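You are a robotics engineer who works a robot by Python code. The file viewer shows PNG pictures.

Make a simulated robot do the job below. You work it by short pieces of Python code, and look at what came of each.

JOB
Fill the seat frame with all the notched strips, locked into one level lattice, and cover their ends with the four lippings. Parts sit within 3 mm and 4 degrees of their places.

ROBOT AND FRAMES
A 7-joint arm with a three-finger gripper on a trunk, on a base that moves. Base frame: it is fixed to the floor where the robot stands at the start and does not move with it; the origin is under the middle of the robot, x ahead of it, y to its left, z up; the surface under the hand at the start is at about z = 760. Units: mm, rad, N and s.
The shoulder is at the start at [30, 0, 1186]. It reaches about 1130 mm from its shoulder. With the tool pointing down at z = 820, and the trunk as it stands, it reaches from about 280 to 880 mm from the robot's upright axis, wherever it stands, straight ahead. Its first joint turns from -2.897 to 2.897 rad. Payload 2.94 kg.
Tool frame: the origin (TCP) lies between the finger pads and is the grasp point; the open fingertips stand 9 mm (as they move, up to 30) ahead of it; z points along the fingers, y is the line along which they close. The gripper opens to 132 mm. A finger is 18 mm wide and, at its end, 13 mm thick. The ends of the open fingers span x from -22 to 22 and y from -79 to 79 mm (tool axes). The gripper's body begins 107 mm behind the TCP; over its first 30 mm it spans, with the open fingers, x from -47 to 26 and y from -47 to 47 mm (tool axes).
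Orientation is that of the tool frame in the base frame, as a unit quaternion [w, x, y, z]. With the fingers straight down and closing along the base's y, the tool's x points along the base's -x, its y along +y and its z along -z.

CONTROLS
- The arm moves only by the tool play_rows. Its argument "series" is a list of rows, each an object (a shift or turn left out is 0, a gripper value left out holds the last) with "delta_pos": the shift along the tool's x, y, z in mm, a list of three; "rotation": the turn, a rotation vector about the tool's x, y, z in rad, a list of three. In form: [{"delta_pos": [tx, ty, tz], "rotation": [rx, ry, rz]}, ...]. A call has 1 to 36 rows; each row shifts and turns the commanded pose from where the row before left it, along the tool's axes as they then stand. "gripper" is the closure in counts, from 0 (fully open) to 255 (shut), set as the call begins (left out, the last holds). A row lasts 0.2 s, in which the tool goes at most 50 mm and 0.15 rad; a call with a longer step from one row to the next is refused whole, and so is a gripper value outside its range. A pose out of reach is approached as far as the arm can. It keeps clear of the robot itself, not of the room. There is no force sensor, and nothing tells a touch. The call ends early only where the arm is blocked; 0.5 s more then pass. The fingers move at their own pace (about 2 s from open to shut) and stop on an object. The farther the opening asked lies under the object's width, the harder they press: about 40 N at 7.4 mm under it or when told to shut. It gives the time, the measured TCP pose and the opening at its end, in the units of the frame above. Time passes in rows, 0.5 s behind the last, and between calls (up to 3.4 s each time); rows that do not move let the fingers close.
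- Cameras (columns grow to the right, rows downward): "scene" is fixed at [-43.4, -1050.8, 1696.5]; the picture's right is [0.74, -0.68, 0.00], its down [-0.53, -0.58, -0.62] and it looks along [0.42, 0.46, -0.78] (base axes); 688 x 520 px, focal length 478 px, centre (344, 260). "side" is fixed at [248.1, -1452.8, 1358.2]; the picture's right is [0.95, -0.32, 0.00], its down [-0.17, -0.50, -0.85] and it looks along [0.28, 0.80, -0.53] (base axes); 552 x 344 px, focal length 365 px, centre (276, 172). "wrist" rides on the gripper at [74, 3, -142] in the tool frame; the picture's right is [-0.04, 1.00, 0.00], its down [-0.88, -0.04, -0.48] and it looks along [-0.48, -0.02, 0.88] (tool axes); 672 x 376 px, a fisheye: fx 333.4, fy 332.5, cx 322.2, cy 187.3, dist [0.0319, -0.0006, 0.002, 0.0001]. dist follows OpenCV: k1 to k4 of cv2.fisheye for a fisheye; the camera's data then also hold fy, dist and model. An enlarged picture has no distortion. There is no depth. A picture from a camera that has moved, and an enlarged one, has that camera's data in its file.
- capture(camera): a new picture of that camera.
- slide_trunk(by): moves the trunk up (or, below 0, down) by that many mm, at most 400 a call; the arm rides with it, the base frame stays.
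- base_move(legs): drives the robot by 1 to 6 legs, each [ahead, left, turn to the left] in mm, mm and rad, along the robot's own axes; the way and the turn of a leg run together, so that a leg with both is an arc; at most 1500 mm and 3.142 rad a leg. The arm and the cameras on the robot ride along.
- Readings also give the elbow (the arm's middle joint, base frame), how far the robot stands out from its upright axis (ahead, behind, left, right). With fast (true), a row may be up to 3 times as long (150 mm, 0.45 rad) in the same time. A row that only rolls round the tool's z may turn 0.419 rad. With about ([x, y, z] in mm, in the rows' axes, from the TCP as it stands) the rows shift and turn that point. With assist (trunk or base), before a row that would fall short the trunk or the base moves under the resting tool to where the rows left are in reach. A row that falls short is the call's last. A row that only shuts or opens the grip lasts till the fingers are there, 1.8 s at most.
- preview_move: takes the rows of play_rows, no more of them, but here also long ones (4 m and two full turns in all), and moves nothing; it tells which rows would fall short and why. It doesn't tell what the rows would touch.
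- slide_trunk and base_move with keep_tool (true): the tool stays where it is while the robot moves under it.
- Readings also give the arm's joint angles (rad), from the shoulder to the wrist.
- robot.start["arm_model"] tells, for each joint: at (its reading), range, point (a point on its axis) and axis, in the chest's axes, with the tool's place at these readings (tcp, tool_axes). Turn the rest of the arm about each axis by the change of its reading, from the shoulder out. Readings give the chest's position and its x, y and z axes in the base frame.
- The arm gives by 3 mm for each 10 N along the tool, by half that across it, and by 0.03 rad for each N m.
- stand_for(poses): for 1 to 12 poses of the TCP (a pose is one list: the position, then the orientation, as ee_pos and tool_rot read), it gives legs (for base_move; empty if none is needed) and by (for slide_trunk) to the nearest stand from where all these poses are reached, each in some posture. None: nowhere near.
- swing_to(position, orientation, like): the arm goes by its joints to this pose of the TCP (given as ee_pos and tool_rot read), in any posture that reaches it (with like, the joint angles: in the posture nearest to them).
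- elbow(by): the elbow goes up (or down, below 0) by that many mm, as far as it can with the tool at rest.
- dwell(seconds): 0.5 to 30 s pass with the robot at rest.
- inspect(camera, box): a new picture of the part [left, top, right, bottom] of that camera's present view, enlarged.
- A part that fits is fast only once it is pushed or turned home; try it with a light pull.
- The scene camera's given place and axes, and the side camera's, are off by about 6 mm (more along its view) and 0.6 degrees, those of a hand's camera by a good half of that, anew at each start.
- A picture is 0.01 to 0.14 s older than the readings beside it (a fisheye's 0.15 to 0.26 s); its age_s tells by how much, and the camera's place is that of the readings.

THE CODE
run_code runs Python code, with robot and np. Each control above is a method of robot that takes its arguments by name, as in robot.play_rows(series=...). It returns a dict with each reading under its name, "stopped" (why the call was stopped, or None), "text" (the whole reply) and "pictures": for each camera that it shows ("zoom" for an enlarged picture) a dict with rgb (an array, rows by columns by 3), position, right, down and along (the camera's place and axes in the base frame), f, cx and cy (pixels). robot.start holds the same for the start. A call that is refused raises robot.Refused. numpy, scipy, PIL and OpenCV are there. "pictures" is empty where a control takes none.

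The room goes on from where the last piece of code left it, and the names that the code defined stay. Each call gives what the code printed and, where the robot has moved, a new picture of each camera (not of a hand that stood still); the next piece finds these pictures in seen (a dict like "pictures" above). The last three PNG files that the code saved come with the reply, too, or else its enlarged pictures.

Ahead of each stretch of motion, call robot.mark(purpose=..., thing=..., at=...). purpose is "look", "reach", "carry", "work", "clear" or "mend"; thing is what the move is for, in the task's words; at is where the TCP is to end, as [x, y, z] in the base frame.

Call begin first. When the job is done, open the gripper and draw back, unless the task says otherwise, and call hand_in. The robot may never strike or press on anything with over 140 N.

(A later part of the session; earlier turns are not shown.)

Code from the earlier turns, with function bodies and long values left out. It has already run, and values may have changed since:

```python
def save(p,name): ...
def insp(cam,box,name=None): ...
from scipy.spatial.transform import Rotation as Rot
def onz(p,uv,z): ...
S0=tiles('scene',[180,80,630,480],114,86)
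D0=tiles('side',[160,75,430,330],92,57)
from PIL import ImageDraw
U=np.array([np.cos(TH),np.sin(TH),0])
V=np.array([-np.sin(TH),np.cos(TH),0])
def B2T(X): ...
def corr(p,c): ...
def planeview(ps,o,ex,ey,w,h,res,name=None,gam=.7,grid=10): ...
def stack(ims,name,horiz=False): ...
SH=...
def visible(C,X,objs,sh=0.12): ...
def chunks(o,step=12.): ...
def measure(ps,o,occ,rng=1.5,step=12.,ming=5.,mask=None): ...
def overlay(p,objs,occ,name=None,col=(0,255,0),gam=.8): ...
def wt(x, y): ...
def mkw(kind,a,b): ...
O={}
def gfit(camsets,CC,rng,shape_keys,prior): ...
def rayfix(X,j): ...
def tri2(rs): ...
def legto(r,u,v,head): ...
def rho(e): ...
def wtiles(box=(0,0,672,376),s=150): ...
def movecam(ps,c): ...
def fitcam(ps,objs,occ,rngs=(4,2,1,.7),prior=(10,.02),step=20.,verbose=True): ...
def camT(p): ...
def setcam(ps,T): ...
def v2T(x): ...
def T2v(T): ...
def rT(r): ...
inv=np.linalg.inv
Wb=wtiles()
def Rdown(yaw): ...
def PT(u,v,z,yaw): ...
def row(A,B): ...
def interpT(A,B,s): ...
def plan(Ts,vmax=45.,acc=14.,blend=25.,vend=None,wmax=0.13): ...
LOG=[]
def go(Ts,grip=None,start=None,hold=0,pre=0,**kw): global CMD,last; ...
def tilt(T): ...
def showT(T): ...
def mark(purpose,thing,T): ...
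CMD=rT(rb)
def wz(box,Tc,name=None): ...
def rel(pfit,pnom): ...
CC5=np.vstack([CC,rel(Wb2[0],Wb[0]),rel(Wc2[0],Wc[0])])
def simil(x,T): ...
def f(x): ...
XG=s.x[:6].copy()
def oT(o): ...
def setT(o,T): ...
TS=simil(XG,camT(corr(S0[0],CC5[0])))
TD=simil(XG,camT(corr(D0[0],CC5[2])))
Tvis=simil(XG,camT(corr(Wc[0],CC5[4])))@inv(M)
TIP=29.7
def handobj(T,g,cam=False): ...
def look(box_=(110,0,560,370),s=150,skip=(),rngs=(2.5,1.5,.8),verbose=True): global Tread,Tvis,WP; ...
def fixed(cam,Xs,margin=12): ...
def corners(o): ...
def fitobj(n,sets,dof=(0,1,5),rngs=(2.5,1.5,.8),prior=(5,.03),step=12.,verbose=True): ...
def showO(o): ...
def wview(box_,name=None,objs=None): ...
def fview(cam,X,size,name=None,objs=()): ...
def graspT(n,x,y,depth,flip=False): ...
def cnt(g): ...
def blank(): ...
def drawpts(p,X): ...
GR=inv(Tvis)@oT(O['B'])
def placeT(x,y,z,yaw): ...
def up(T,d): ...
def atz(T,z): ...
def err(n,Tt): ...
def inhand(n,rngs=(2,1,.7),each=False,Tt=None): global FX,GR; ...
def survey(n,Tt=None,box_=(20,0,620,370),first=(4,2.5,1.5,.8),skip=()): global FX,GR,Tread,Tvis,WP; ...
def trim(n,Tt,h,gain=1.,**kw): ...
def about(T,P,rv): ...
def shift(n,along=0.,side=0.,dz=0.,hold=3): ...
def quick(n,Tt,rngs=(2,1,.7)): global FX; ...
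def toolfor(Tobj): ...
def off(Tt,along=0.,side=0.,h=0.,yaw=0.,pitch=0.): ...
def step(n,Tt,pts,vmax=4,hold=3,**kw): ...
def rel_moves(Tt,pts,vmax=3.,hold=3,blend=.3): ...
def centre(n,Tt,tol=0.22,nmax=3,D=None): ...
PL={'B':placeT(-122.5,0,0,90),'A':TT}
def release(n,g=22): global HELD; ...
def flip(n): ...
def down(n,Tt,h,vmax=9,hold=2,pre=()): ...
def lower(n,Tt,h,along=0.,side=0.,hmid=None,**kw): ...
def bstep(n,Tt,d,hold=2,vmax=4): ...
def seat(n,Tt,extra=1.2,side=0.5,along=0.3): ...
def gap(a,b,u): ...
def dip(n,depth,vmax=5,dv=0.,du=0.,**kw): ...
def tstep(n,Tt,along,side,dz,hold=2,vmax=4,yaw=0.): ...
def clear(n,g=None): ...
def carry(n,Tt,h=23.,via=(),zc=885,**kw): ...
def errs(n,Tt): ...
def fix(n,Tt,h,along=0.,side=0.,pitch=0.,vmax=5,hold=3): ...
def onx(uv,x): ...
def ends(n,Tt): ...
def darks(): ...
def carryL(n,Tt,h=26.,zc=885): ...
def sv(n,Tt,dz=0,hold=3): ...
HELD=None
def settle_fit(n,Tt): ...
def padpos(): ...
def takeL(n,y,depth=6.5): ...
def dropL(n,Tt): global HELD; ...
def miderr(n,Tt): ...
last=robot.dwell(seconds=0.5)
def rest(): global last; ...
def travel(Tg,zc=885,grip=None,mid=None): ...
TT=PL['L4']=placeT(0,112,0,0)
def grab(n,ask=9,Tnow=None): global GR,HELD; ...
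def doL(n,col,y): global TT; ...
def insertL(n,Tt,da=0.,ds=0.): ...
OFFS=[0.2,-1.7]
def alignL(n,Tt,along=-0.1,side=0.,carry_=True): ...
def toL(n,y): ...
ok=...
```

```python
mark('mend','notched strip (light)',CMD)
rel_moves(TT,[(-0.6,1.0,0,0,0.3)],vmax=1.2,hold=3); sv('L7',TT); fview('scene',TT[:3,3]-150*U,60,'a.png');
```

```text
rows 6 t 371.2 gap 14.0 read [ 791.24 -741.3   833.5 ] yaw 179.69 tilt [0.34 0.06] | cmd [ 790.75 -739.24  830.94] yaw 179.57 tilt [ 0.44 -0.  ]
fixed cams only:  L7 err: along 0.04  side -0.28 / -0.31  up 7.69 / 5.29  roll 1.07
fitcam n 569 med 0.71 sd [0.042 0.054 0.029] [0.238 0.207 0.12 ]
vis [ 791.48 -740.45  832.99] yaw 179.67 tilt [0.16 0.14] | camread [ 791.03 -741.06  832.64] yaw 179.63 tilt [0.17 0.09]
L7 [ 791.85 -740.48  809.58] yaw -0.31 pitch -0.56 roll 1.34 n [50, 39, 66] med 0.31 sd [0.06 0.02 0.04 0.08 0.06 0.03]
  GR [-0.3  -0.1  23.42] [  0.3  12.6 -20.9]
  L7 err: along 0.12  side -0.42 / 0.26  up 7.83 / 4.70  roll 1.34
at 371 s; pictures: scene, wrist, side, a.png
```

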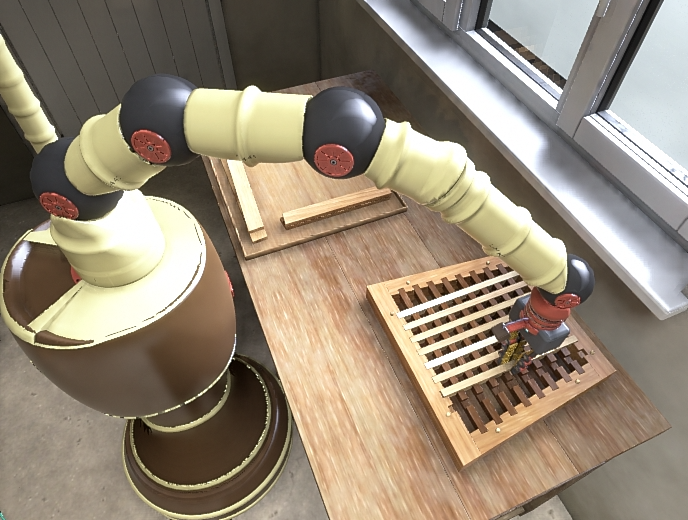

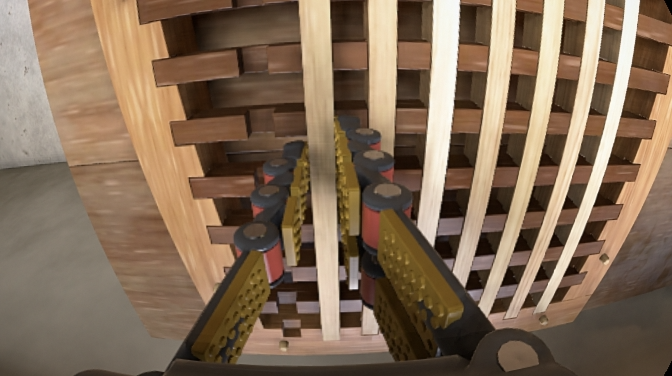

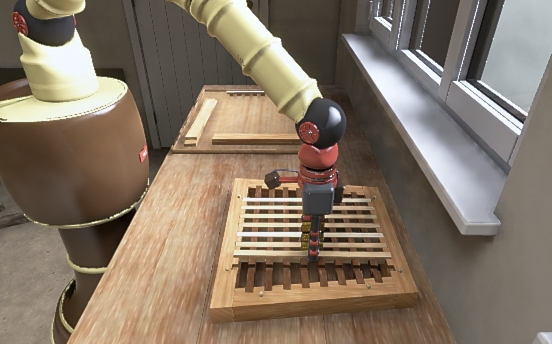

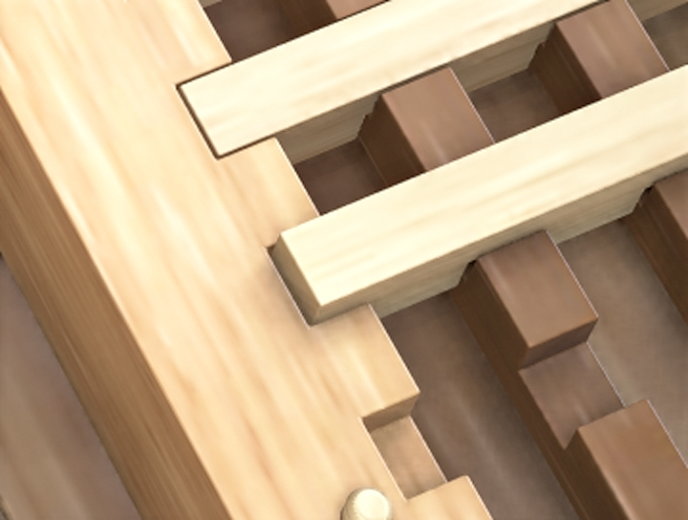

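```python
ok=dropL('L7',TT)
OFFS=[0.2,-0.3]
if ok:
    toL('L8',0.); fitobj('L8',[fixed('scene',corners(O['L8'])),fixed('side',corners(O['L8']))],rngs=(2,1,.7)); look()
    TT=PL['L8']=placeT(0,-112,0,0)
    ok=takeL('L8',0.) and alignL('L8',TT) and insertL('L8',TT); print('inserted',ok)
fview('side',O['fr']['t'],190,'a.png');
```

```text
rows 4 t 372.6 gap 19.8 read [ 791.16 -740.8   834.  ] yaw 179.69 tilt [0.34 0.06] | cmd [ 790.75 -739.24  831.74] yaw 179.57 tilt [ 0.44 -0.  ]
L7 [ 791.73 -740.43  803.53] yaw -0.44 pitch 0.00 roll 0.00 n [33, 63] med 0.32 sd [0.06 0.07 0.08 0.12 0.11]
  L7 err: along -0.00  side 0.01 / -0.06  up 0.21 / 0.22  roll 0.00
rows 32 t 379.9 gap 20.3 read [655.04 285.   821.4 ] yaw -179.50 tilt [ 0.04 -0.23] | cmd [654.19 284.89 820.21] yaw -179.25 tilt [-0. -0.]
fitcam n 33 med 0.10 sd [1.113 0.696 0.694] [3.256 3.135 0.338]
vis [655.15 285.63 820.32] yaw -179.57 tilt [ 0.02 -0.45] | camread [654.72 285.25 821.72] yaw -179.44 tilt [-0.02 -0.17]
  tip in L8 x 2.0 y 0.19 h 6.1  pad clear left 3.34 right 2.96
L8 [653.33 284.8  784.51] yaw 0.88 pitch 0.00 roll 0.00 n [94, 84] med 0.36 sd [0.06 0.05 0.08]
fitcam n 33 med 0.10 sd [1.114 0.695 0.694] [3.256 3.136 0.338]
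vis [655.27 285.25 820.33] yaw -179.44 tilt [ 0.03 -0.46] | camread [654.72 285.25 821.72] yaw -179.44 tilt [-0.02 -0.17]
  tip in L8 x 2.0 y 0.19 h 6.1  pad clear left 3.34 right 2.96
rows 6 t 381.7 gap 20.3 read [654.74 285.85 808.4 ] yaw -179.50 tilt [ 0.04 -0.23] | cmd [654.19 284.89 807.59] yaw -179.25 tilt [-0. -0.]
fitcam n 32 med 0.12 sd [1.122 0.67  0.671] [3.33  3.135 0.355]
vis [653.83 284.83 808.5 ] yaw -179.44 tilt [ 0.06 -0.35] | camread [653.28 283.86 808.93] yaw -179.47 tilt [-0.01 -0.21]
  tip in L8 x 0.5 y -0.16 h -5.7  pad clear left 2.99 right 3.31
pads [219. 383.] [219. 383.]
rows 3 t 383.3 gap 13.8 read [654.35 286.03 807.9 ] yaw -179.39 tilt [-0.09 -0.13] | cmd [654.19 284.89 807.59] yaw -179.25 tilt [-0. -0.]
rows 33 t 391.0 gap 13.8 read [ 792.79 -773.85  851.3 ] yaw 179.80 tilt [-0.04  0.23] | cmd [ 792.19 -772.71  850.81] yaw 179.57 tilt [-0.01  0.  ]
fixed cams only:  L8 err: along 1.48  side -2.02 / -1.03  up 23.65 / 23.85  roll 0.68
fitcam n 592 med 0.72 sd [0.046 0.061 0.04 ] [0.269 0.189 0.129]
vis [ 792.66 -773.92  851.26] yaw 179.74 tilt [-0.13  0.22] | camread [ 792.77 -774.8   852.16] yaw 179.75 tilt [-0.13  0.1 ]
L8 [ 792.98 -773.9   827.02] yaw -0.20 pitch -0.02 roll 1.07 n [46, 45, 79] med 0.43 sd [0.05 0.02 0.04 0.07 0.06 0.03]
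  GR [-0.38 -0.07 24.24] [  1.   -2.  -14.7]
  L8 err: along 1.50  side -2.11 / -0.85  up 23.76 / 23.65  roll 1.07
   mid: along 1.50 side -1.30 yaw 0.23 pitch -0.02
rows 6 t 392.7 gap 13.8 read [ 791.35 -772.77  850.2 ] yaw 179.80 tilt [-0.04  0.23] | cmd [ 791.   -771.73  849.41] yaw 179.57 tilt [-0.01  0.  ]
fixed cams only:  L8 err: along -0.33  side -1.27 / -0.29  up 23.02 / 23.23  roll 0.71
fitcam n 595 med 0.77 sd [0.049 0.059 0.039] [0.252 0.189 0.136]
vis [ 791.01 -773.17  850.54] yaw 179.77 tilt [-0.16  0.23] | camread [ 791.35 -774.12  850.47] yaw 179.72 tilt [-0.12  0.21]
L8 [ 791.16 -773.13  826.38] yaw -0.19 pitch -0.03 roll 0.84 n [39, 45, 78] med 0.45 sd [0.05 0.02 0.04 0.08 0.06 0.03]
  GR [-0.21 -0.05 24.16] [  0.6  -2.2 -10.5]
  L8 err: along -0.33  side -1.38 / -0.07  up 23.16 / 22.98  roll 0.84
   mid: along -0.33 side -0.58 yaw 0.23 pitch -0.03
rows 9 t 394.6 gap 13.8 read [ 790.96 -772.59  834.  ] yaw 179.58 tilt [-0.11 -0.02] | cmd [ 791.   -771.73  831.18] yaw 179.57 tilt [-0.01  0.  ]
fixed cams only:  L8 err: along -0.53  side 0.37 / 0.24  up 5.49 / 5.59  roll 1.05
fitcam n 553 med 0.72 sd [0.04  0.056 0.037] [0.261 0.203 0.117]
vis [ 790.87 -772.02  832.87] yaw 179.66 tilt [-0.2   0.11] | camread [ 790.31 -771.65  833.19] yaw 179.64 tilt [-0.12 -0.06]
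L8 [ 790.99 -772.06  808.82] yaw -0.39 pitch -0.05 roll 1.24 n [43, 33, 63] med 0.27 sd [0.06 0.02 0.04 0.08 0.06 0.03]
  GR [-0.21 -0.08 24.04] [ -0.8  -2.5 -19.8]
  L8 err: along -0.50  side 0.24 / 0.44  up 5.65 / 5.36  roll 1.24
inserted True
at 395 s; pictures: scene, wrist, side, a.png
```

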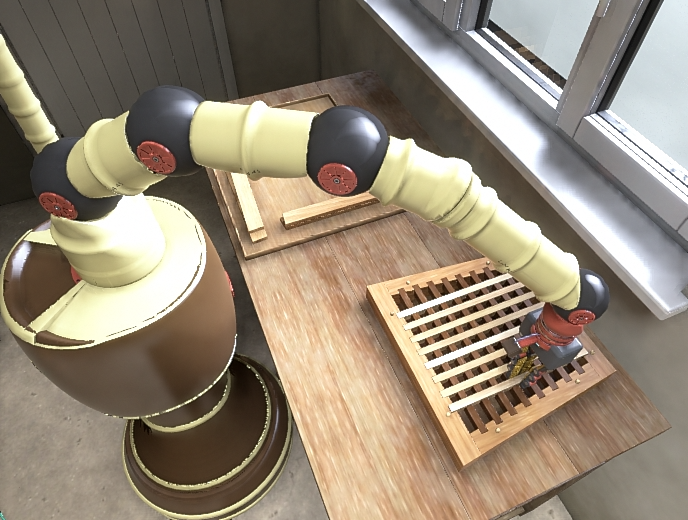

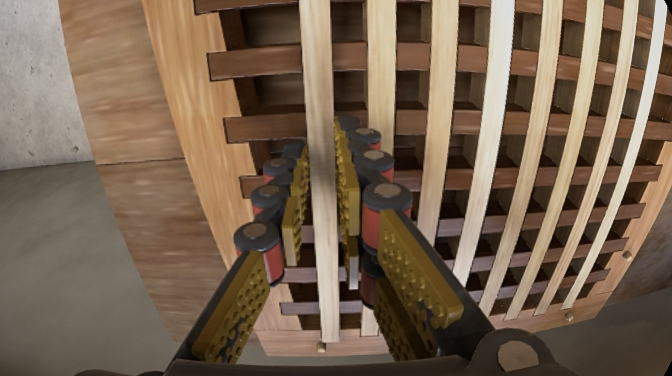

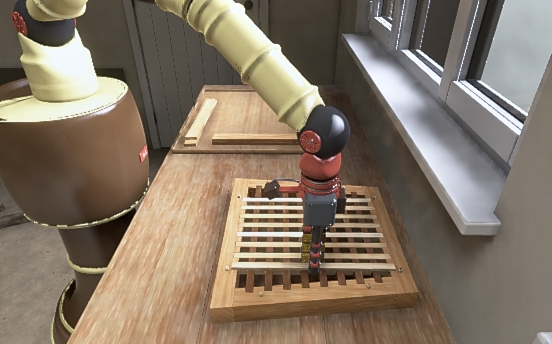

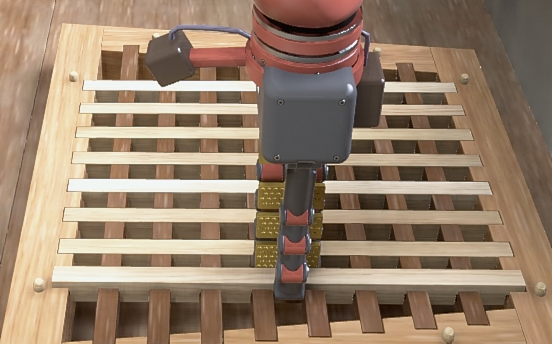

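```python
ok=dropL('L8',TT); print(ok)
Sf=setcam([robot.start['pictures']['scene']],TS)[0]; Df=setcam([robot.start['pictures']['side']],TD)[0]
print(B2T(onz(Sf,np.array([[0,519],[100,519],[200,519],[320,519.]]),0)))
print(B2T(onz(Df,np.array([[0,343],[70,343.]]),0)))
S0f=setcam(S0,TS); D0f=setcam(D0,TD); Wbf=setcam(Wb,simil(XG,camT(corr(Wb[0],CC5[3]))))
Tf=oT(O['fr'])
yc=lambda x:150.07-0.1052*x+19.9
PEG=[(-170.05,121),(-170.05,-121),(170.05,121),(170.05,-121),(-100,yc(-100)),(100,yc(100)),(-100,-yc(-100)),(100,-yc(100))]
rows_=[]
for ps,zz in ((S0f,0),(D0f,0),(Wbf,0),(S0f,9),(Wbf,9)):
    ims=[]
    for x,y in PEG:
        I=planeview(ps,(Tf@[x+10,y+10,zz,1])[:3],-Tf[:3,1],-Tf[:3,0],20,20,.125,grid=0,gam=1); d=ImageDraw.Draw(I); d.ellipse([80-28,80-28,80+28,80+28],outline='cyan'); ims.append(np.pad(np.asarray(I),((0,0),(0,2),(0,0))))
    rows_.append(np.hstack(ims))
stack(rows_,'a.png')
insp('scene',[0,330,340,520],'b.png');
```

```text
rows 4 t 396.0 gap 20.2 read [ 790.69 -773.    833.8 ] yaw 179.69 tilt [-0.11 -0.02] | cmd [ 791.   -771.73  831.98] yaw 179.57 tilt [-0.01  0.  ]
L8 [ 791.02 -772.32  803.48] yaw -0.44 pitch -0.01 roll -0.00 n [33, 62] med 0.37 sd [0.06 0.07 0.08 0.12 0.1 ]
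  L8 err: along -0.48  side 0.12 / 0.05  up 0.19 / 0.14  roll -0.00
True
[[-569.311 -318.532    0.   ]
 [-279.595 -440.647    0.   ]
 [  10.629 -562.976    0.   ]
 [ 359.57  -710.054    0.   ]]
[[-385.498 -424.351    0.   ]
 [-106.272 -423.185    0.   ]]
at 396 s; pictures: scene, wrist, side, a.png, b.png
```

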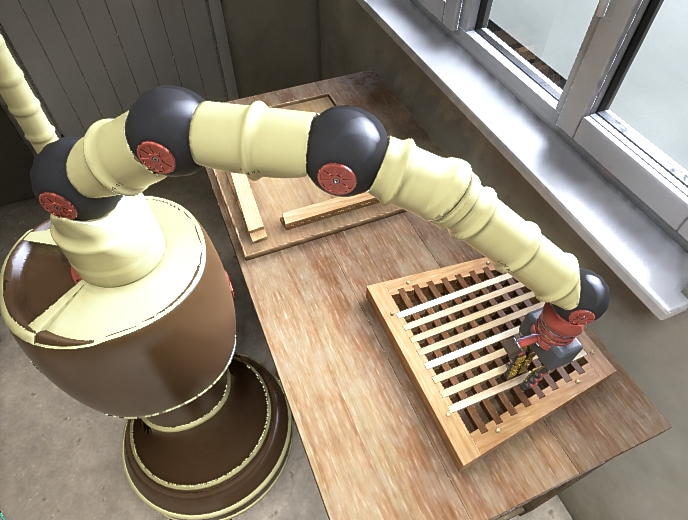

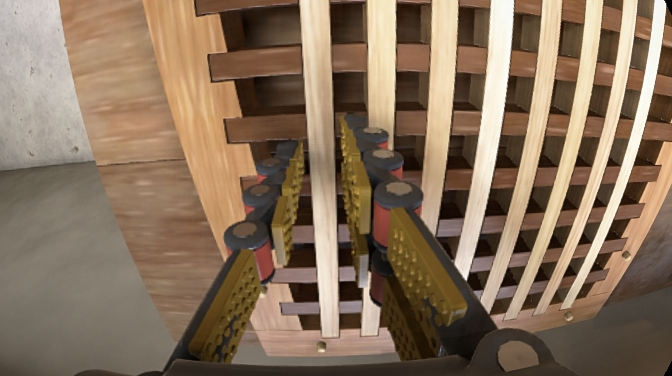

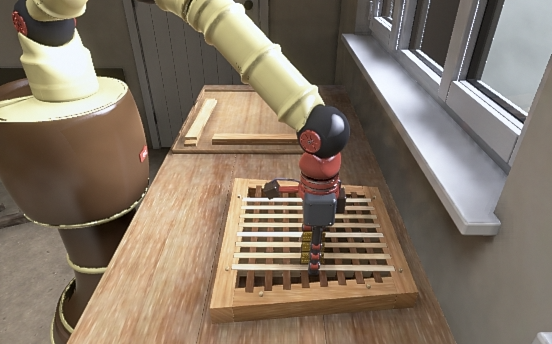

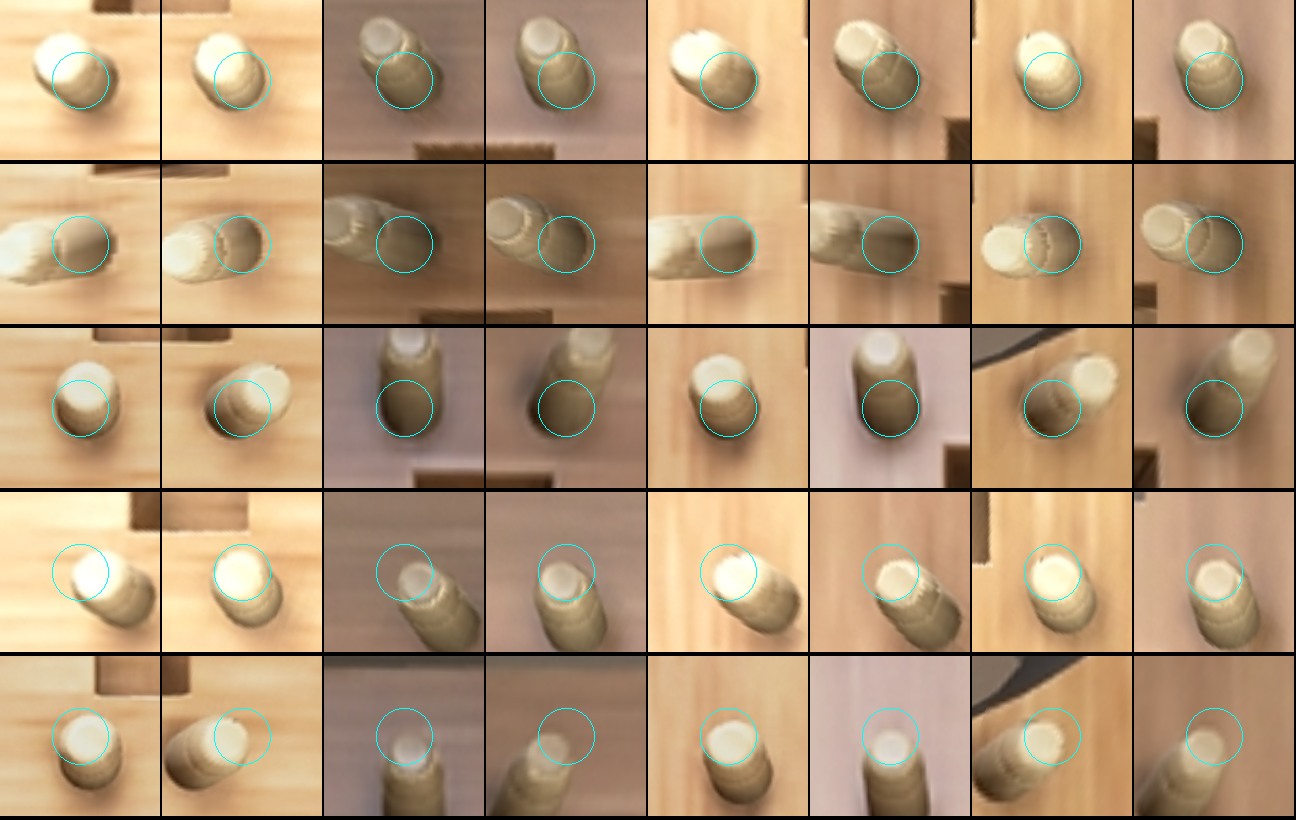

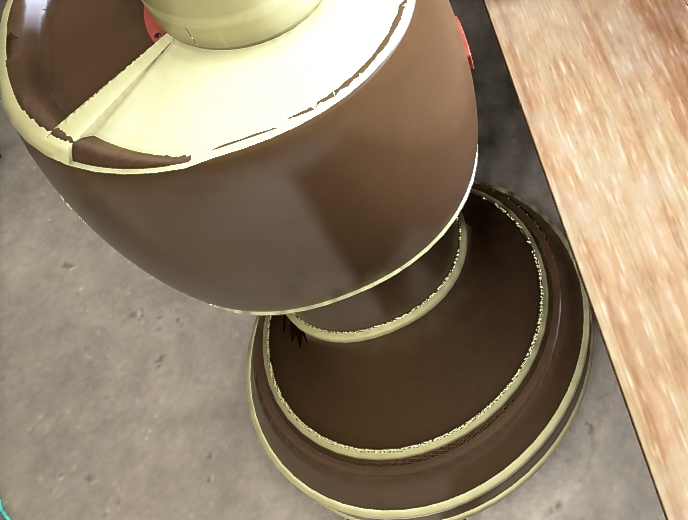

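```python
def pz_(T):
    q=Rot.from_matrix(T[:3,:3]).as_quat(); return [float(a) for a in list(T[:3,3])+[q[3],q[0],q[1],q[2]]]
for nm,ps in (('far only',[PT(962,-662,835,-90),PT(962,-662,880,-90)]),('far+tray',[PT(962,-662,835,-90),PT(962,-662,880,-90),PT(434,0,810,-90),PT(650,-166,810,180),PT(791,-830,835,186)])):
    r=robot.stand_for(poses=[pz_(T) for T in ps]); print(nm,r['text'])
for v in (-620,-600,-580,-560,-540):
    seq=[CMD,up(CMD,50),PT(962.5,v,880,-90),PT(962.5,v,836,-90)]
    print(v,robot.preview_move(series=[row(a,b) for a,b in zip(seq,seq[1:])])['text'][:150])
blank()
```

```text
far only legs: [[525.0, -975.0, 0.0]]
by: 0.0
far+tray legs: None
by: None
-620 would fall short: row 3 (row 3: the arm is stretched; short by 32.0 mm and 0.0 rad; the last pose is in reach with the trunk moved by -50.0 mm; with a
-600 every row is in reach
-580 every row is in reach
-560 every row is in reach
-540 every row is in reach
at 396 s; pictures: scene, wrist, side, z.png
```

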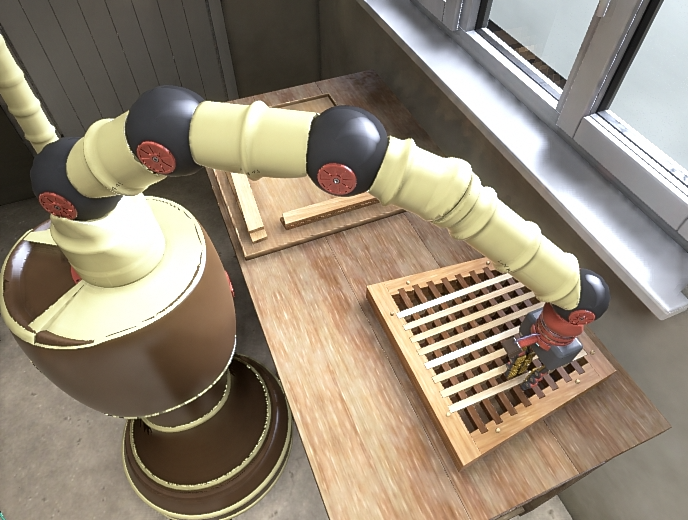

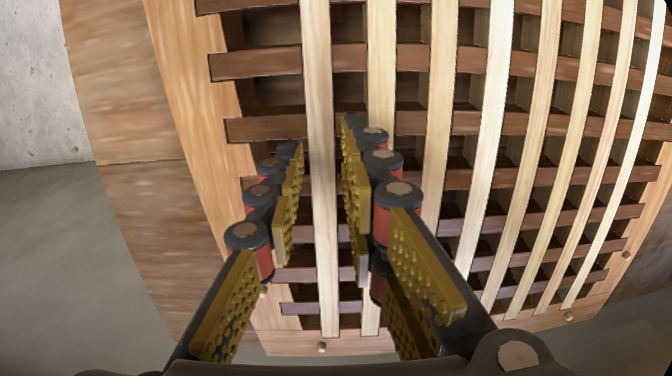

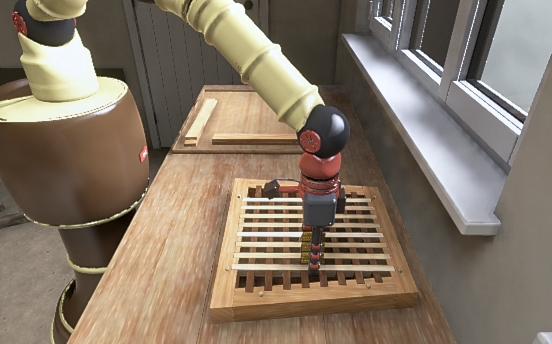

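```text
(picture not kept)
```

```python
import inspect as _i
a=robot.capture(camera='scene')['pictures']['scene']; b=robot.capture(camera='side')['pictures']['side']; c=robot.capture(camera='wrist')['pictures']['wrist']
save(a,'a.png'); save(b,'b.png'); save(c,'c.png')
print(showT(CMD)); print(last['text'])
print(SH)
```

```text
[ 791.   -771.73  831.98] yaw 179.57 tilt [-0.01  0.  ]
t: 396.0
ee_pos: [487.3, -992.6, 833.8]
tool_rot: [-0.001, 0.172, 0.985, 0.0]
finger_gap: 20.2
joint angles: [0.62, 1.009, 0.349, 0.841, 0.0, 0.941, -0.595]
elbow: [271.3, -695.1, 1317.1]
joints allow a turn about the tool's z of: [3.491, -2.269]
trunk travel left (down, up): [-254.0, 286.0]
robot x, y, heading: [-2.5, -353.0, -0.319]
stands out: [733.0, 274.0, 270.0, 516.0]
chest position: [2.4, -356.8, 1189.1]
chest axes: [[0.9487, -0.3162, -0.0058], [0.3162, 0.9487, 0.0029], [0.0046, -0.0046, 1.0]]
{'w': 13.77854922992413, 'H': 19.64537615381493, 'nd': 10.145616975034638, 'td': 9.640437253505759, 'nw': 15.124985011401956, 'pd': 32.00040899068429, 'pl': 34.999552677873474, 'ten': 12.10611633355326, 'LL': 321.7683427467043, 'fin': 150.23856199117108, 'fr': 39.63364022144586, 'fw0': 165.8831567031281, 'fw1': 134.2603919505975, 'fs': 39.80049622259017, 'fH': 43.87809285939515, 'pk': 10.091480710018931, 'pw': 15.053935166328584, 'pl2': 161.78588946776927, 'pe0': 174.501062484327, 'pe1': 3.67443874821034, 'lt': 11.711805920172408, 'tend': 12.877783047091688, 'lw': 39.451602741046344}
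at 396 s; pictures: a.png, b.png, c.png
```

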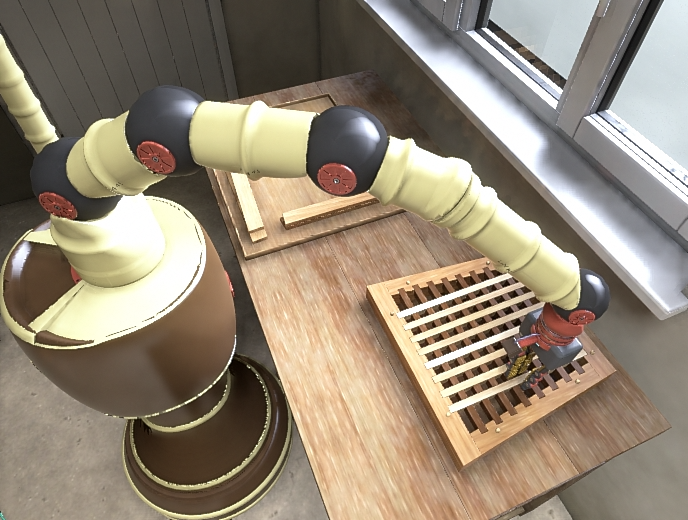

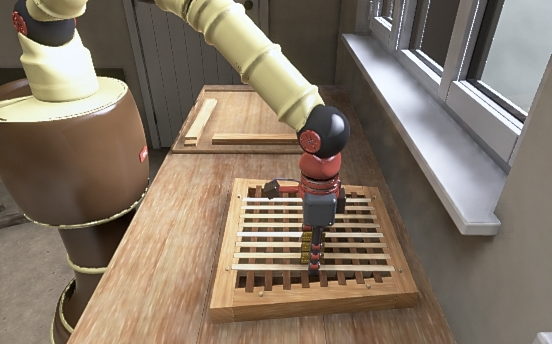

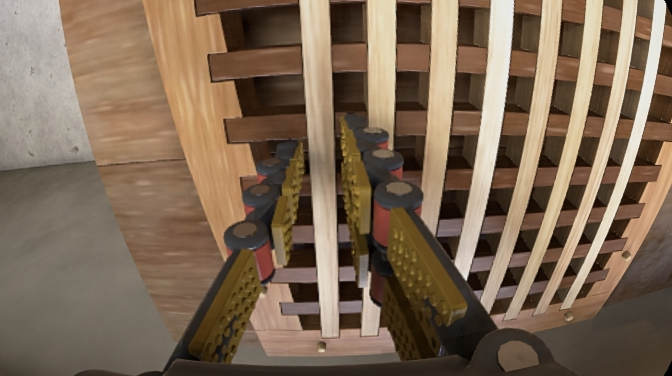

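```python
p1=insp('side',[175,85,310,160],'a.png'); p2=insp('scene',[215,160,395,265],'b.png')
p3=fview('side',O['fr']['t'],220,'c.png')
```

```text
at 396 s; pictures: a.png, b.png, c.png
```

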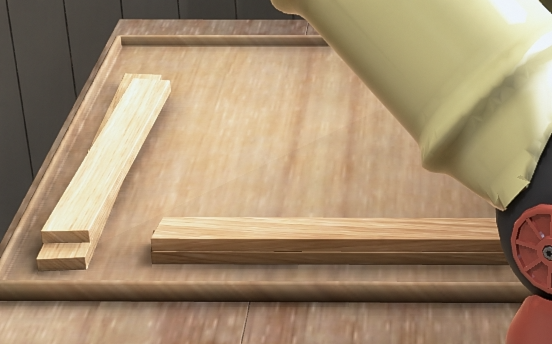

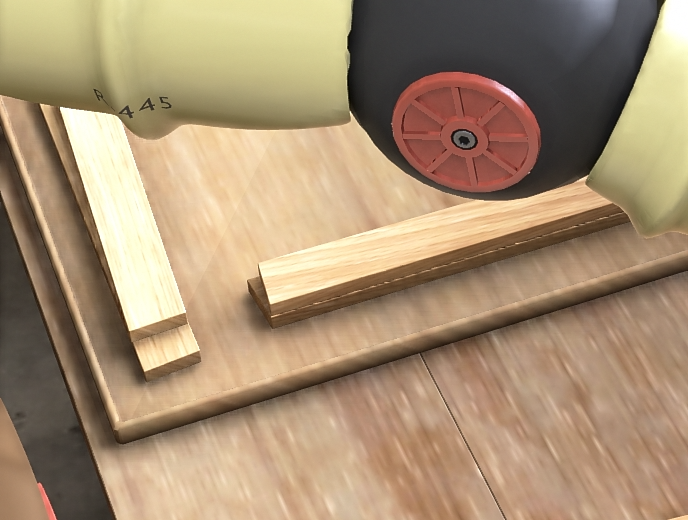

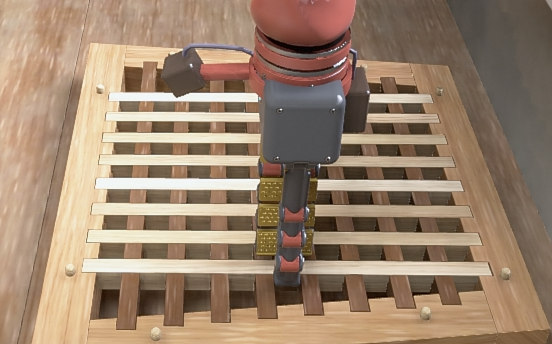

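```python
print(len(LOG), type(LOG[-1]), len(LOG[-1]))
for e in LOG[-40:]:
    try:
        A,B=e[0],e[1]
        print(np.round(B2T(A[:3,3]),1), [np.round(np.array(B2T(x[:3,3]))-np.array(B2T(A[:3,3])),1) for x in e[1:] if isinstance(x,np.ndarray) and x.shape==(4,4)])
    except Exception as ex: print(ex)
import copy
bak=copy.deepcopy(O)
for n in ['S1','P1']:
    FX=[fixed('scene',corners(O[n])),fixed('side',corners(O[n]))]
    fitobj(n,FX,dof=(0,1,5),rngs=(2.5,1.5,.8))
blank()
```

```text
103 <class 'tuple'> 3
[ 794.5 -581.2  849. ] [array([-1.8,  1.3,  0.6]), array([-2.6,  0.5,  1.9])]
[ 795.6 -581.   846.5] [array([-1.2,  1. ,  1. ]), array([-1.2,  1.1,  1.8])]
[ 794.5 -581.4  846.2] [array([-0.4,  0.1,  0.8]), array([-0.7,  0.2,  1.9])]
[ 793.9 -580.7  846.1] [array([-0.9, -0.4,  2. ]), array([-0.6,  0.5,  1.7])]
[ 793.9 -580.7  831.3] [array([0.5, 1.3, 2. ]), array([-0.7,  0.6,  1.9])]
[641.9  23.1 820.2] [array([-1.5, -0.2,  0.8]), array([-1.5,  1.1,  0.5])]
[641.9  23.1 820.2] [array([-1.5, -0. ,  0.9]), array([-1.1,  1.4,  1.3])]
[641.9  22.  806.4] [array([-1.2, -0.1,  1.1]), array([-0.9,  0.2,  1.2])]
[ 796.  -549.   850.8] [array([-1.3,  1. ,  0. ]), array([-0.8,  1. ,  0.6])]
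[ 795.3 -549.3  848.3] [array([-0.8, -1. ,  0.7]), array([-1.2, -0.3,  0.6])]
[ 795.4 -548.5  848.1] [array([ 1.3, -0.5,  1.4]), array([-0. ,  0.4,  1.7])]
[ 794.6 -548.8  847.1] [array([ 0.5, -0.7,  1.8]), array([0.1, 0.1, 1.4])]
[ 794.6 -548.8  831.6] [array([-0.6, -0.5,  0.8]), array([-0.4,  0.7,  1.8])]
[641.7  -6.  820.2] [array([-0.4, -0.7,  1.1]), array([-0.3,  0. ,  1.3])]
[641.7  -5.6 806.4] [array([ 1.2, -1.1,  2.1]), array([ 0.9, -0.2,  1.9])]
[ 796.3 -677.1  851.1] [array([0.6, 1.4, 0.4]), array([0.6, 2.2, 0.3])]
[ 795.3 -678.1  848.6] [array([-0.3,  0.5,  2.3]), array([0.4, 1.2, 0.9])]
[ 795.3 -677.6  847.2] [array([-0.1, -0.6,  0.9]), array([-0.3,  0.5,  1.1])]
[ 795.6 -677.   847. ] [array([-1.1,  0.6,  0.3]), array([-0. ,  0.2,  1. ])]
[ 795.6 -677.   832. ] [array([-0.3,  0.2,  2.5]), array([-0.4,  1.1,  2.3])]
[641.7 -36.3 820.2] [array([-1.1, -2.2,  0.8]), array([ 0.7, -0.8,  1.1])]
[639.  -35.3 806.6] [array([-0.1, -2.2,  0.8]), array([-0.5, -0.7,  1.2])]
[ 792.  -709.1  850.5] [array([-0.1,  2.1,  1.9]), array([0.1, 1.9, 2.2])]
[ 790.7 -710.1  848. ] [array([-1.8,  0.8,  0.8]), array([-0.4,  1.3,  2. ])]
[ 790.7 -710.1  830.3] [array([-0. ,  0.7,  2.5]), array([-0.3,  1.6,  2.5])]
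[646.7 161.8 820.2] [array([-1.1,  0.4,  1.7]), array([-1.6, -0.1,  2.1])]
[646.7 162.2 805.6] [array([ 0.2, -1. ,  1.8]), array([-1.3, -1.2,  2.7])]
[ 791.6 -742.1  850.6] [array([-0.6, -1.7,  1.5]), array([ 0.5, -1.3,  0.9])]
[ 791.5 -740.   848.2] [array([ 0.9, -1.8,  1.3]), array([ 0.2, -1.5,  1.6])]
[ 791.5 -739.3  847.6] [array([ 1.3, -0.2,  1.7]), array([ 0.3, -0.6,  0.8])]
[ 791.5 -739.8  847.6] [array([1.3, 0.3, 1.7]), array([ 0.3, -0.1,  0.8])]
[ 791.5 -740.2  847.6] [array([-0.8, -0.8,  1.2]), array([-0.1, -0.5,  1.4])]
[ 791.5 -740.2  830.9] [array([ 1.5, -2. ,  1.9]), array([ 1. , -0.3,  2.1])]
[ 790.8 -739.2  830.9] [array([ 0.3, -1.8,  1.7]), array([ 0.7, -1.2,  2.1])]
[654.2 284.9 820.2] [array([0.5, 0.4, 1.5]), array([1. , 0.7, 0.1])]
[654.2 284.9 820.2] [array([0.5, 0.4, 1.5]), array([1.1, 0.4, 0.1])]
[654.2 284.9 807.6] [array([-0.9, -1. ,  1.3]), array([-0.4, -0.1,  0.9])]
[ 792.2 -772.7  850.8] [array([ 0.6, -2.1,  1.4]), array([ 0.5, -1.2,  0.4])]
[ 791.  -771.7  849.4] [array([ 0.3, -2.4,  1.1]), array([ 0. , -1.4,  1.1])]
[ 791.  -771.7  831.2] [array([-0.7,  0.1,  2. ]), array([-0.1, -0.3,  1.7])]
S1 [ 650.69 -165.62  788.31] yaw -0.32 pitch 0.00 roll 0.00 n [68, 69] med 0.26 sd [0.09 0.04 0.08]
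P1 [434.34   1.03 788.36] yaw 86.72 pitch 0.00 roll 0.00 n [69, 93] med 0.51 sd [0.11 0.03 0.05]
at 396 s; pictures: z.png
```

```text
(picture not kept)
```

```python
n='S1'
Tg=graspT(n,0,0,9.0,flip=True); print(showT(Tg))
mark('reach','lipping',Tg)
travel(Tg,zc=875,grip=cnt(56))
look(); clear(n)
wview([170,60,500,300],'a.png'); fview('side',O[n]['t'],90,'b.png'); fview('scene',O[n]['t'],110,'c.png')
```

```text
[ 650.69 -165.62  809.01] yaw 179.68 tilt [0. 0.]
rows 23 t 401.5 gap 57.0 read [ 650.93 -165.93  810.5 ] yaw 179.69 tilt [-0.23 -0.04] | cmd [ 650.69 -165.62  809.01] yaw 179.68 tilt [0. 0.]
fitcam n 24 med 0.22 sd [0.868 0.629 0.385] [3.549 2.731 0.516]
vis [ 649.66 -166.49  810.37] yaw 179.59 tilt [-0.    0.02] | camread [ 651.68 -167.49  809.9 ] yaw 179.55 tilt [-0.27 -0.07]
  tip in S1 x -1.0 y -0.86 h -7.6  pad clear left 7.64 right 9.36
at 402 s; pictures: scene, wrist, side, a.png, b.png, c.png
```

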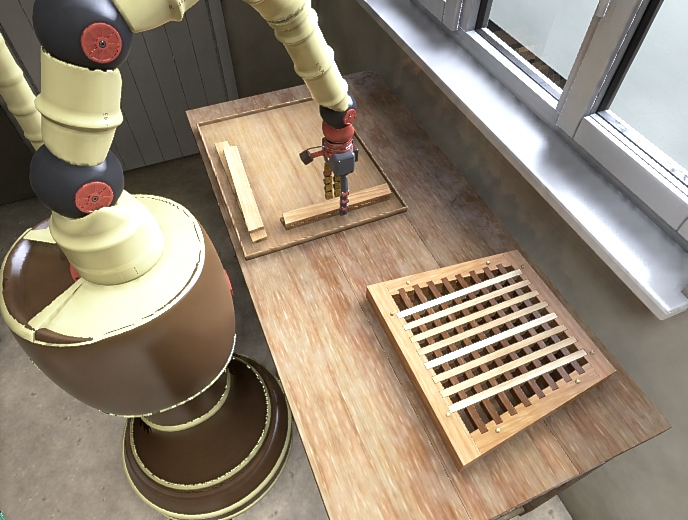

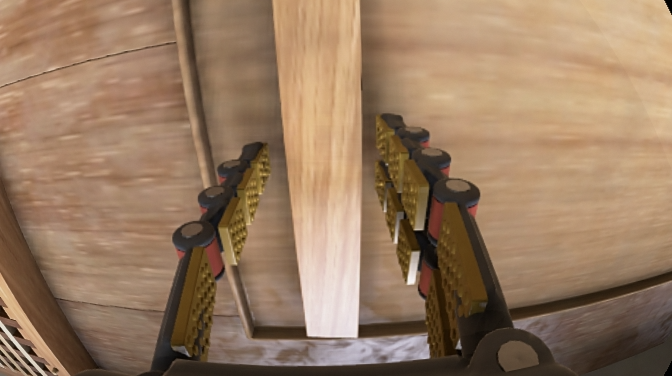

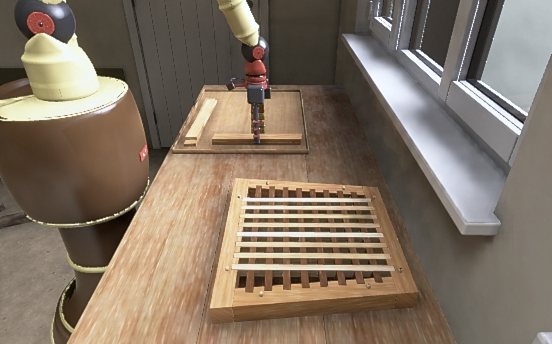

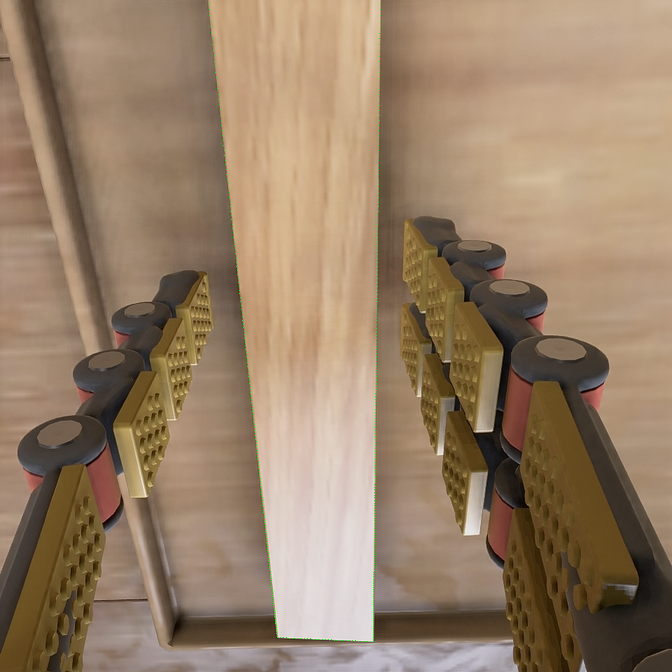

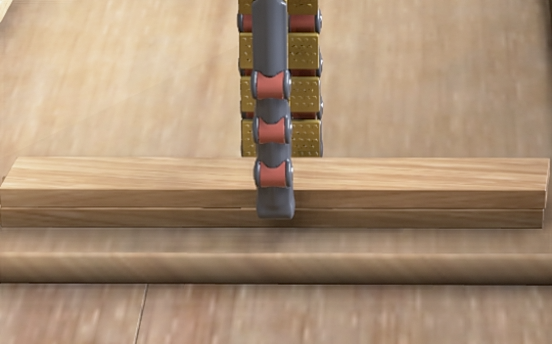

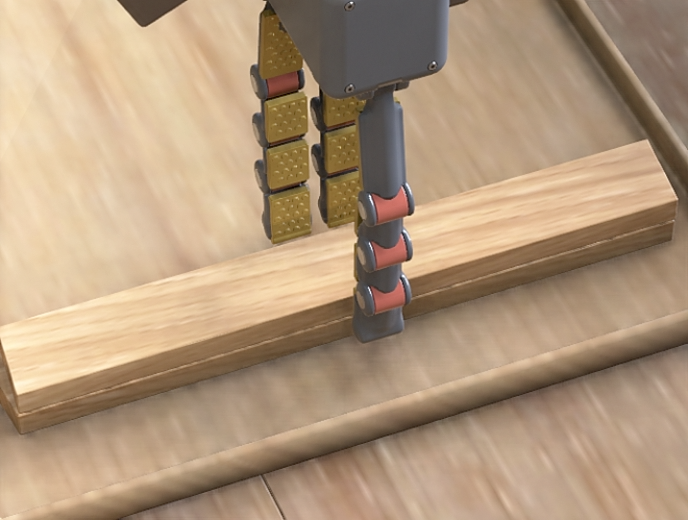

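```python
g=grab(n,ask=33); print('gap',g)
PL['S1']=placeT(0,-169.97,11.7,6.0); PL['S2']=placeT(0,169.97,11.7,-6.0)
PL['P1']=placeT(170.05,0,11.7,90); PL['P2']=placeT(-170.05,0,11.7,90)
Tt=PL[n]
print(np.round(GR,3))
assert 35<g<42
Th=toolfor(off(Tt,h=13.)); print(showT(Th))
mark('carry','lipping',toolfor(Tt))
travel(Th,zc=885)
survey(n,Tt); print(ends(n,Tt))
fview('side',O[n]['t'],170,'b.png'); fview('scene',O[n]['t'],180,'c.png'); wview([170,20,500,350],'a.png')
```

```text
rows 3 t 403.5 gap 39.6 read [ 652.61 -166.19  810.7 ] yaw 179.69 tilt [-0.32 -0.17] | cmd [ 650.69 -165.62  809.01] yaw 179.68 tilt [0. 0.]
gap 39.6
[[-1.     0.     0.005 -1.123]
 [ 0.     1.     0.     0.   ]
 [-0.005  0.    -1.    22.045]
 [ 0.     0.     0.     1.   ]]
[ 790.05 -830.47  850.07] yaw -174.43 tilt [-0.27 -0.03]
rows 24 t 409.1 gap 39.6 read [ 789.81 -831.34  852.3 ] yaw -174.39 tilt [-0.41  0.26] | cmd [ 790.05 -830.47  850.07] yaw -174.43 tilt [-0.27 -0.03]
fixed cams only:  S1 err: along -2.34  side -1.14 / -0.44  up 15.32 / 14.72  roll 0.93
fitcam n 551 med 0.71 sd [0.056 0.063 0.078] [0.305 0.226 0.149]
vis [ 789.82 -831.48  851.79] yaw -174.32 tilt [-0.38  0.28] | camread [ 789.13 -832.7   851.62] yaw -174.31 tilt [-0.41  0.16]
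S1 [ 788.77 -831.45  830.09] yaw 5.70 pitch -0.13 roll 0.87 n [33, 34, 69] med 0.47 sd [0.06 0.02 0.04 0.06 0.06 0.04]
  GR [ 0.91  0.01 21.71] [ 0.3 -3.9 -9.6]
  S1 err: along -2.39  side -1.18 / -0.52  up 15.42 / 14.73  roll 0.87
(array([-152.743,   -1.179,   15.417]), array([147.958,  -0.518,  14.731]))
at 410 s; pictures: scene, wrist, side, b.png, c.png, a.png
```

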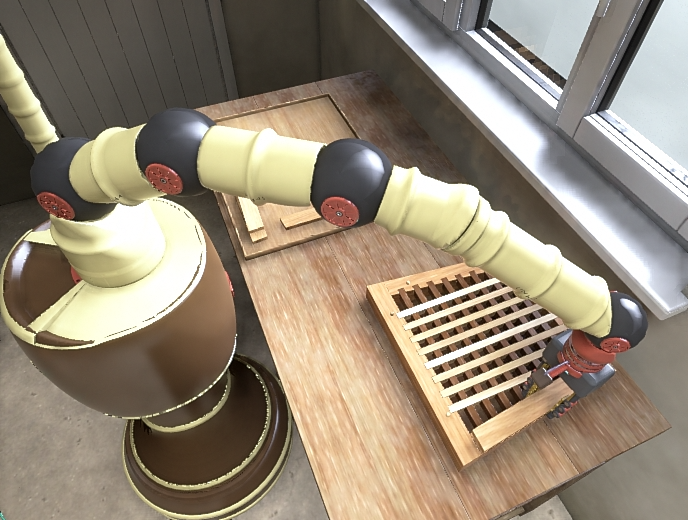

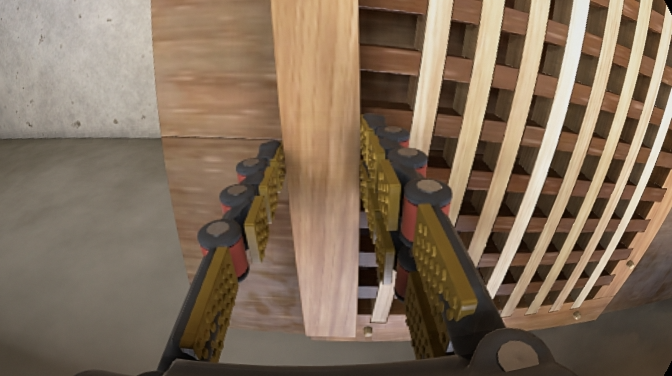

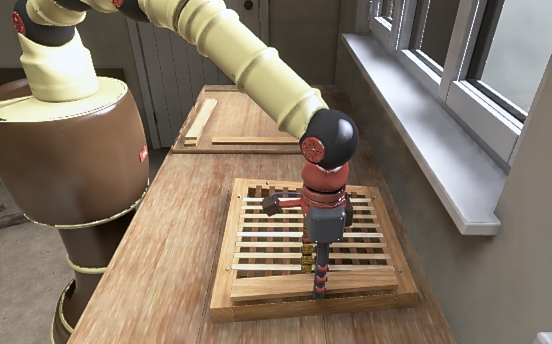

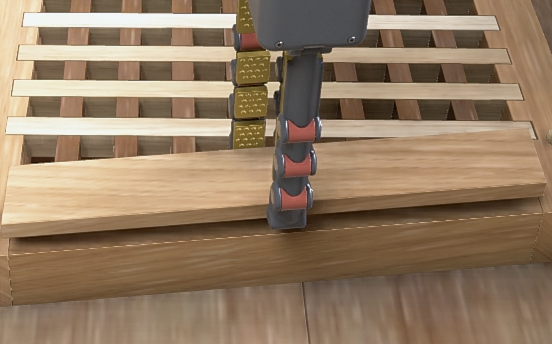

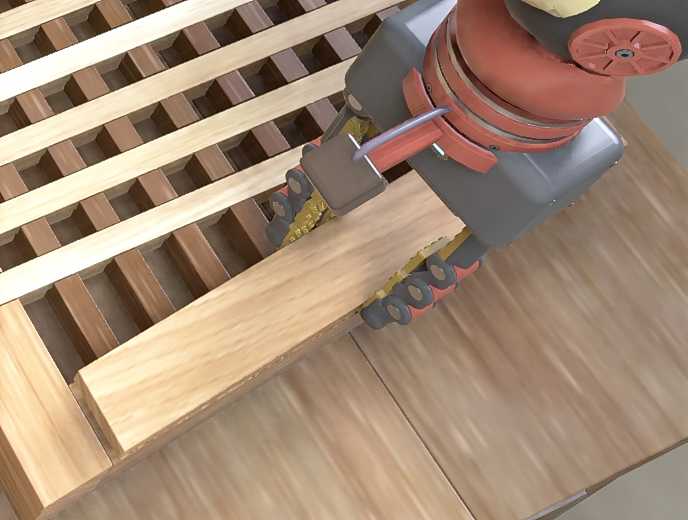

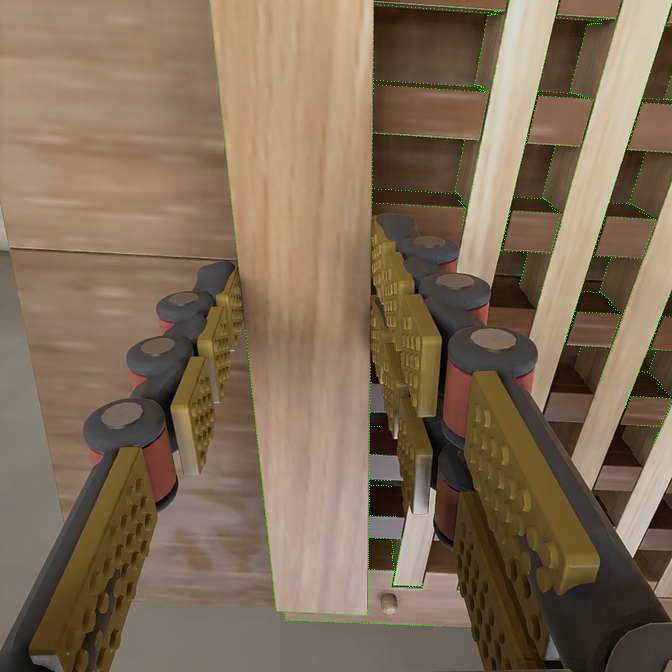

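```python
rel_moves(Tt,[(2.1,0.7,-5.5,0)],vmax=4,hold=3)
setT(O[n],off(Tt,h=9.5)); survey(n,Tt); blank()
```

```text
rows 6 t 410.9 gap 39.6 read [ 791.19 -830.75  844.9 ] yaw -174.39 tilt [-0.41  0.26] | cmd [ 792.07 -829.57  844.57] yaw -174.43 tilt [-0.27 -0.03]
fixed cams only:  S1 err: along -0.33  side -0.04 / 0.55  up 8.47 / 8.00  roll 0.93
fitcam n 558 med 0.68 sd [0.054 0.061 0.074] [0.298 0.223 0.149]
vis [ 791.75 -830.05  845.22] yaw -174.33 tilt [-0.34  0.23] | camread [ 791.55 -830.5   844.91] yaw -174.30 tilt [-0.43  0.22]
S1 [ 790.73 -830.11  823.21] yaw 5.70 pitch -0.10 roll 0.91 n [33, 37, 69] med 0.43 sd [0.06 0.02 0.04 0.06 0.06 0.03]
  GR [ 0.9  -0.06 22.01] [  0.6  -3.7 -11.2]
  S1 err: along -0.30  side -0.05 / 0.64  up 8.47 / 7.92  roll 0.91
at 411 s; pictures: scene, wrist, side, z.png
```

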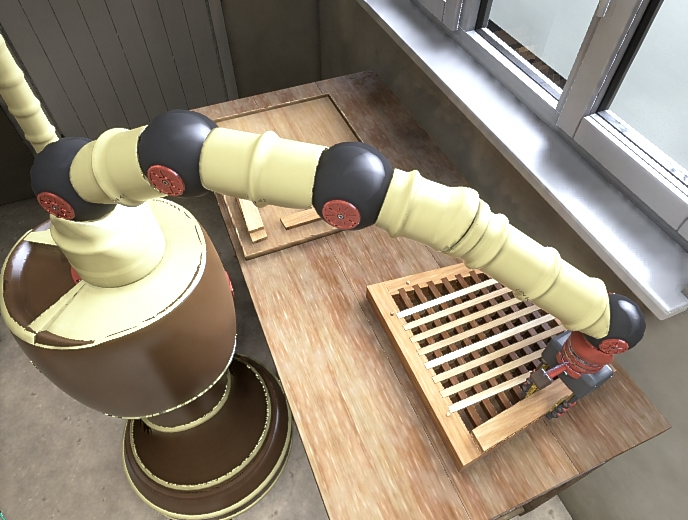

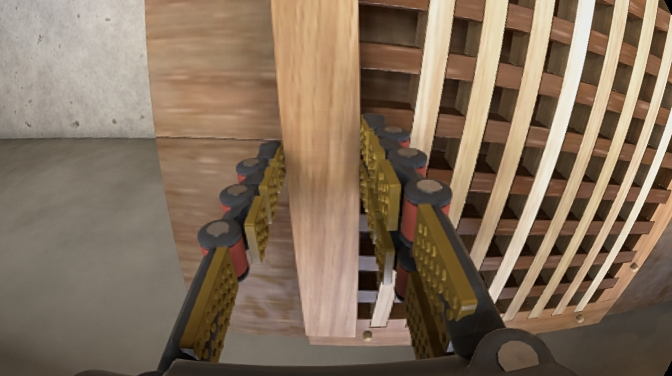

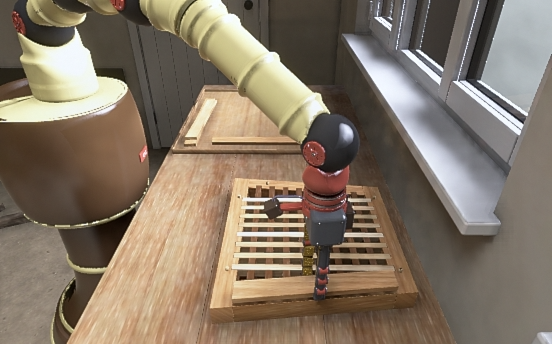

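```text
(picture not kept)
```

```python
rel_moves(Tt,[(0.1,-0.15,-9.5,0)],vmax=2.5,hold=3)
setT(O[n],off(Tt,h=1)); FX=[fixed('scene',corners(O[n])),fixed('side',corners(O[n]))]
e=quick(n,Tt,rngs=(4,2,1,.7)); survey(n,Tt)
fview('side',O[n]['t'],170,'b.png'); fview('scene',O[n]['t'],180,'c.png')
```

```text
rows 8 t 412.6 gap 39.6 read [ 792.   -830.03  837.  ] yaw -174.39 tilt [-0.39  0.15] | cmd [ 792.18 -829.71  835.07] yaw -174.43 tilt [-0.27 -0.03]
  S1 err: along -0.02  side 0.13 / 0.39  up 0.25 / 0.24  roll 0.79
fixed cams only:  S1 err: along -0.03  side 0.13 / 0.42  up 0.18 / 0.23  roll 0.81
fitcam n 510 med 0.67 sd [0.054 0.063 0.073] [0.305 0.236 0.155]
vis [ 791.95 -830.04  837.28] yaw -174.37 tilt [-0.34  0.12] | camread [ 792.42 -829.81  837.38] yaw -174.34 tilt [-0.36  0.11]
S1 [ 791.03 -830.1   815.24] yaw 5.64 pitch -0.03 roll 0.80 n [33, 41, 68] med 0.27 sd [0.06 0.02 0.04 0.05 0.06 0.03]
  GR [ 0.79 -0.03 22.04] [  0.3  -5.2 -11.2]
  S1 err: along -0.01  side 0.09 / 0.47  up 0.31 / 0.15  roll 0.80
at 413 s; pictures: scene, wrist, side, b.png, c.png
```

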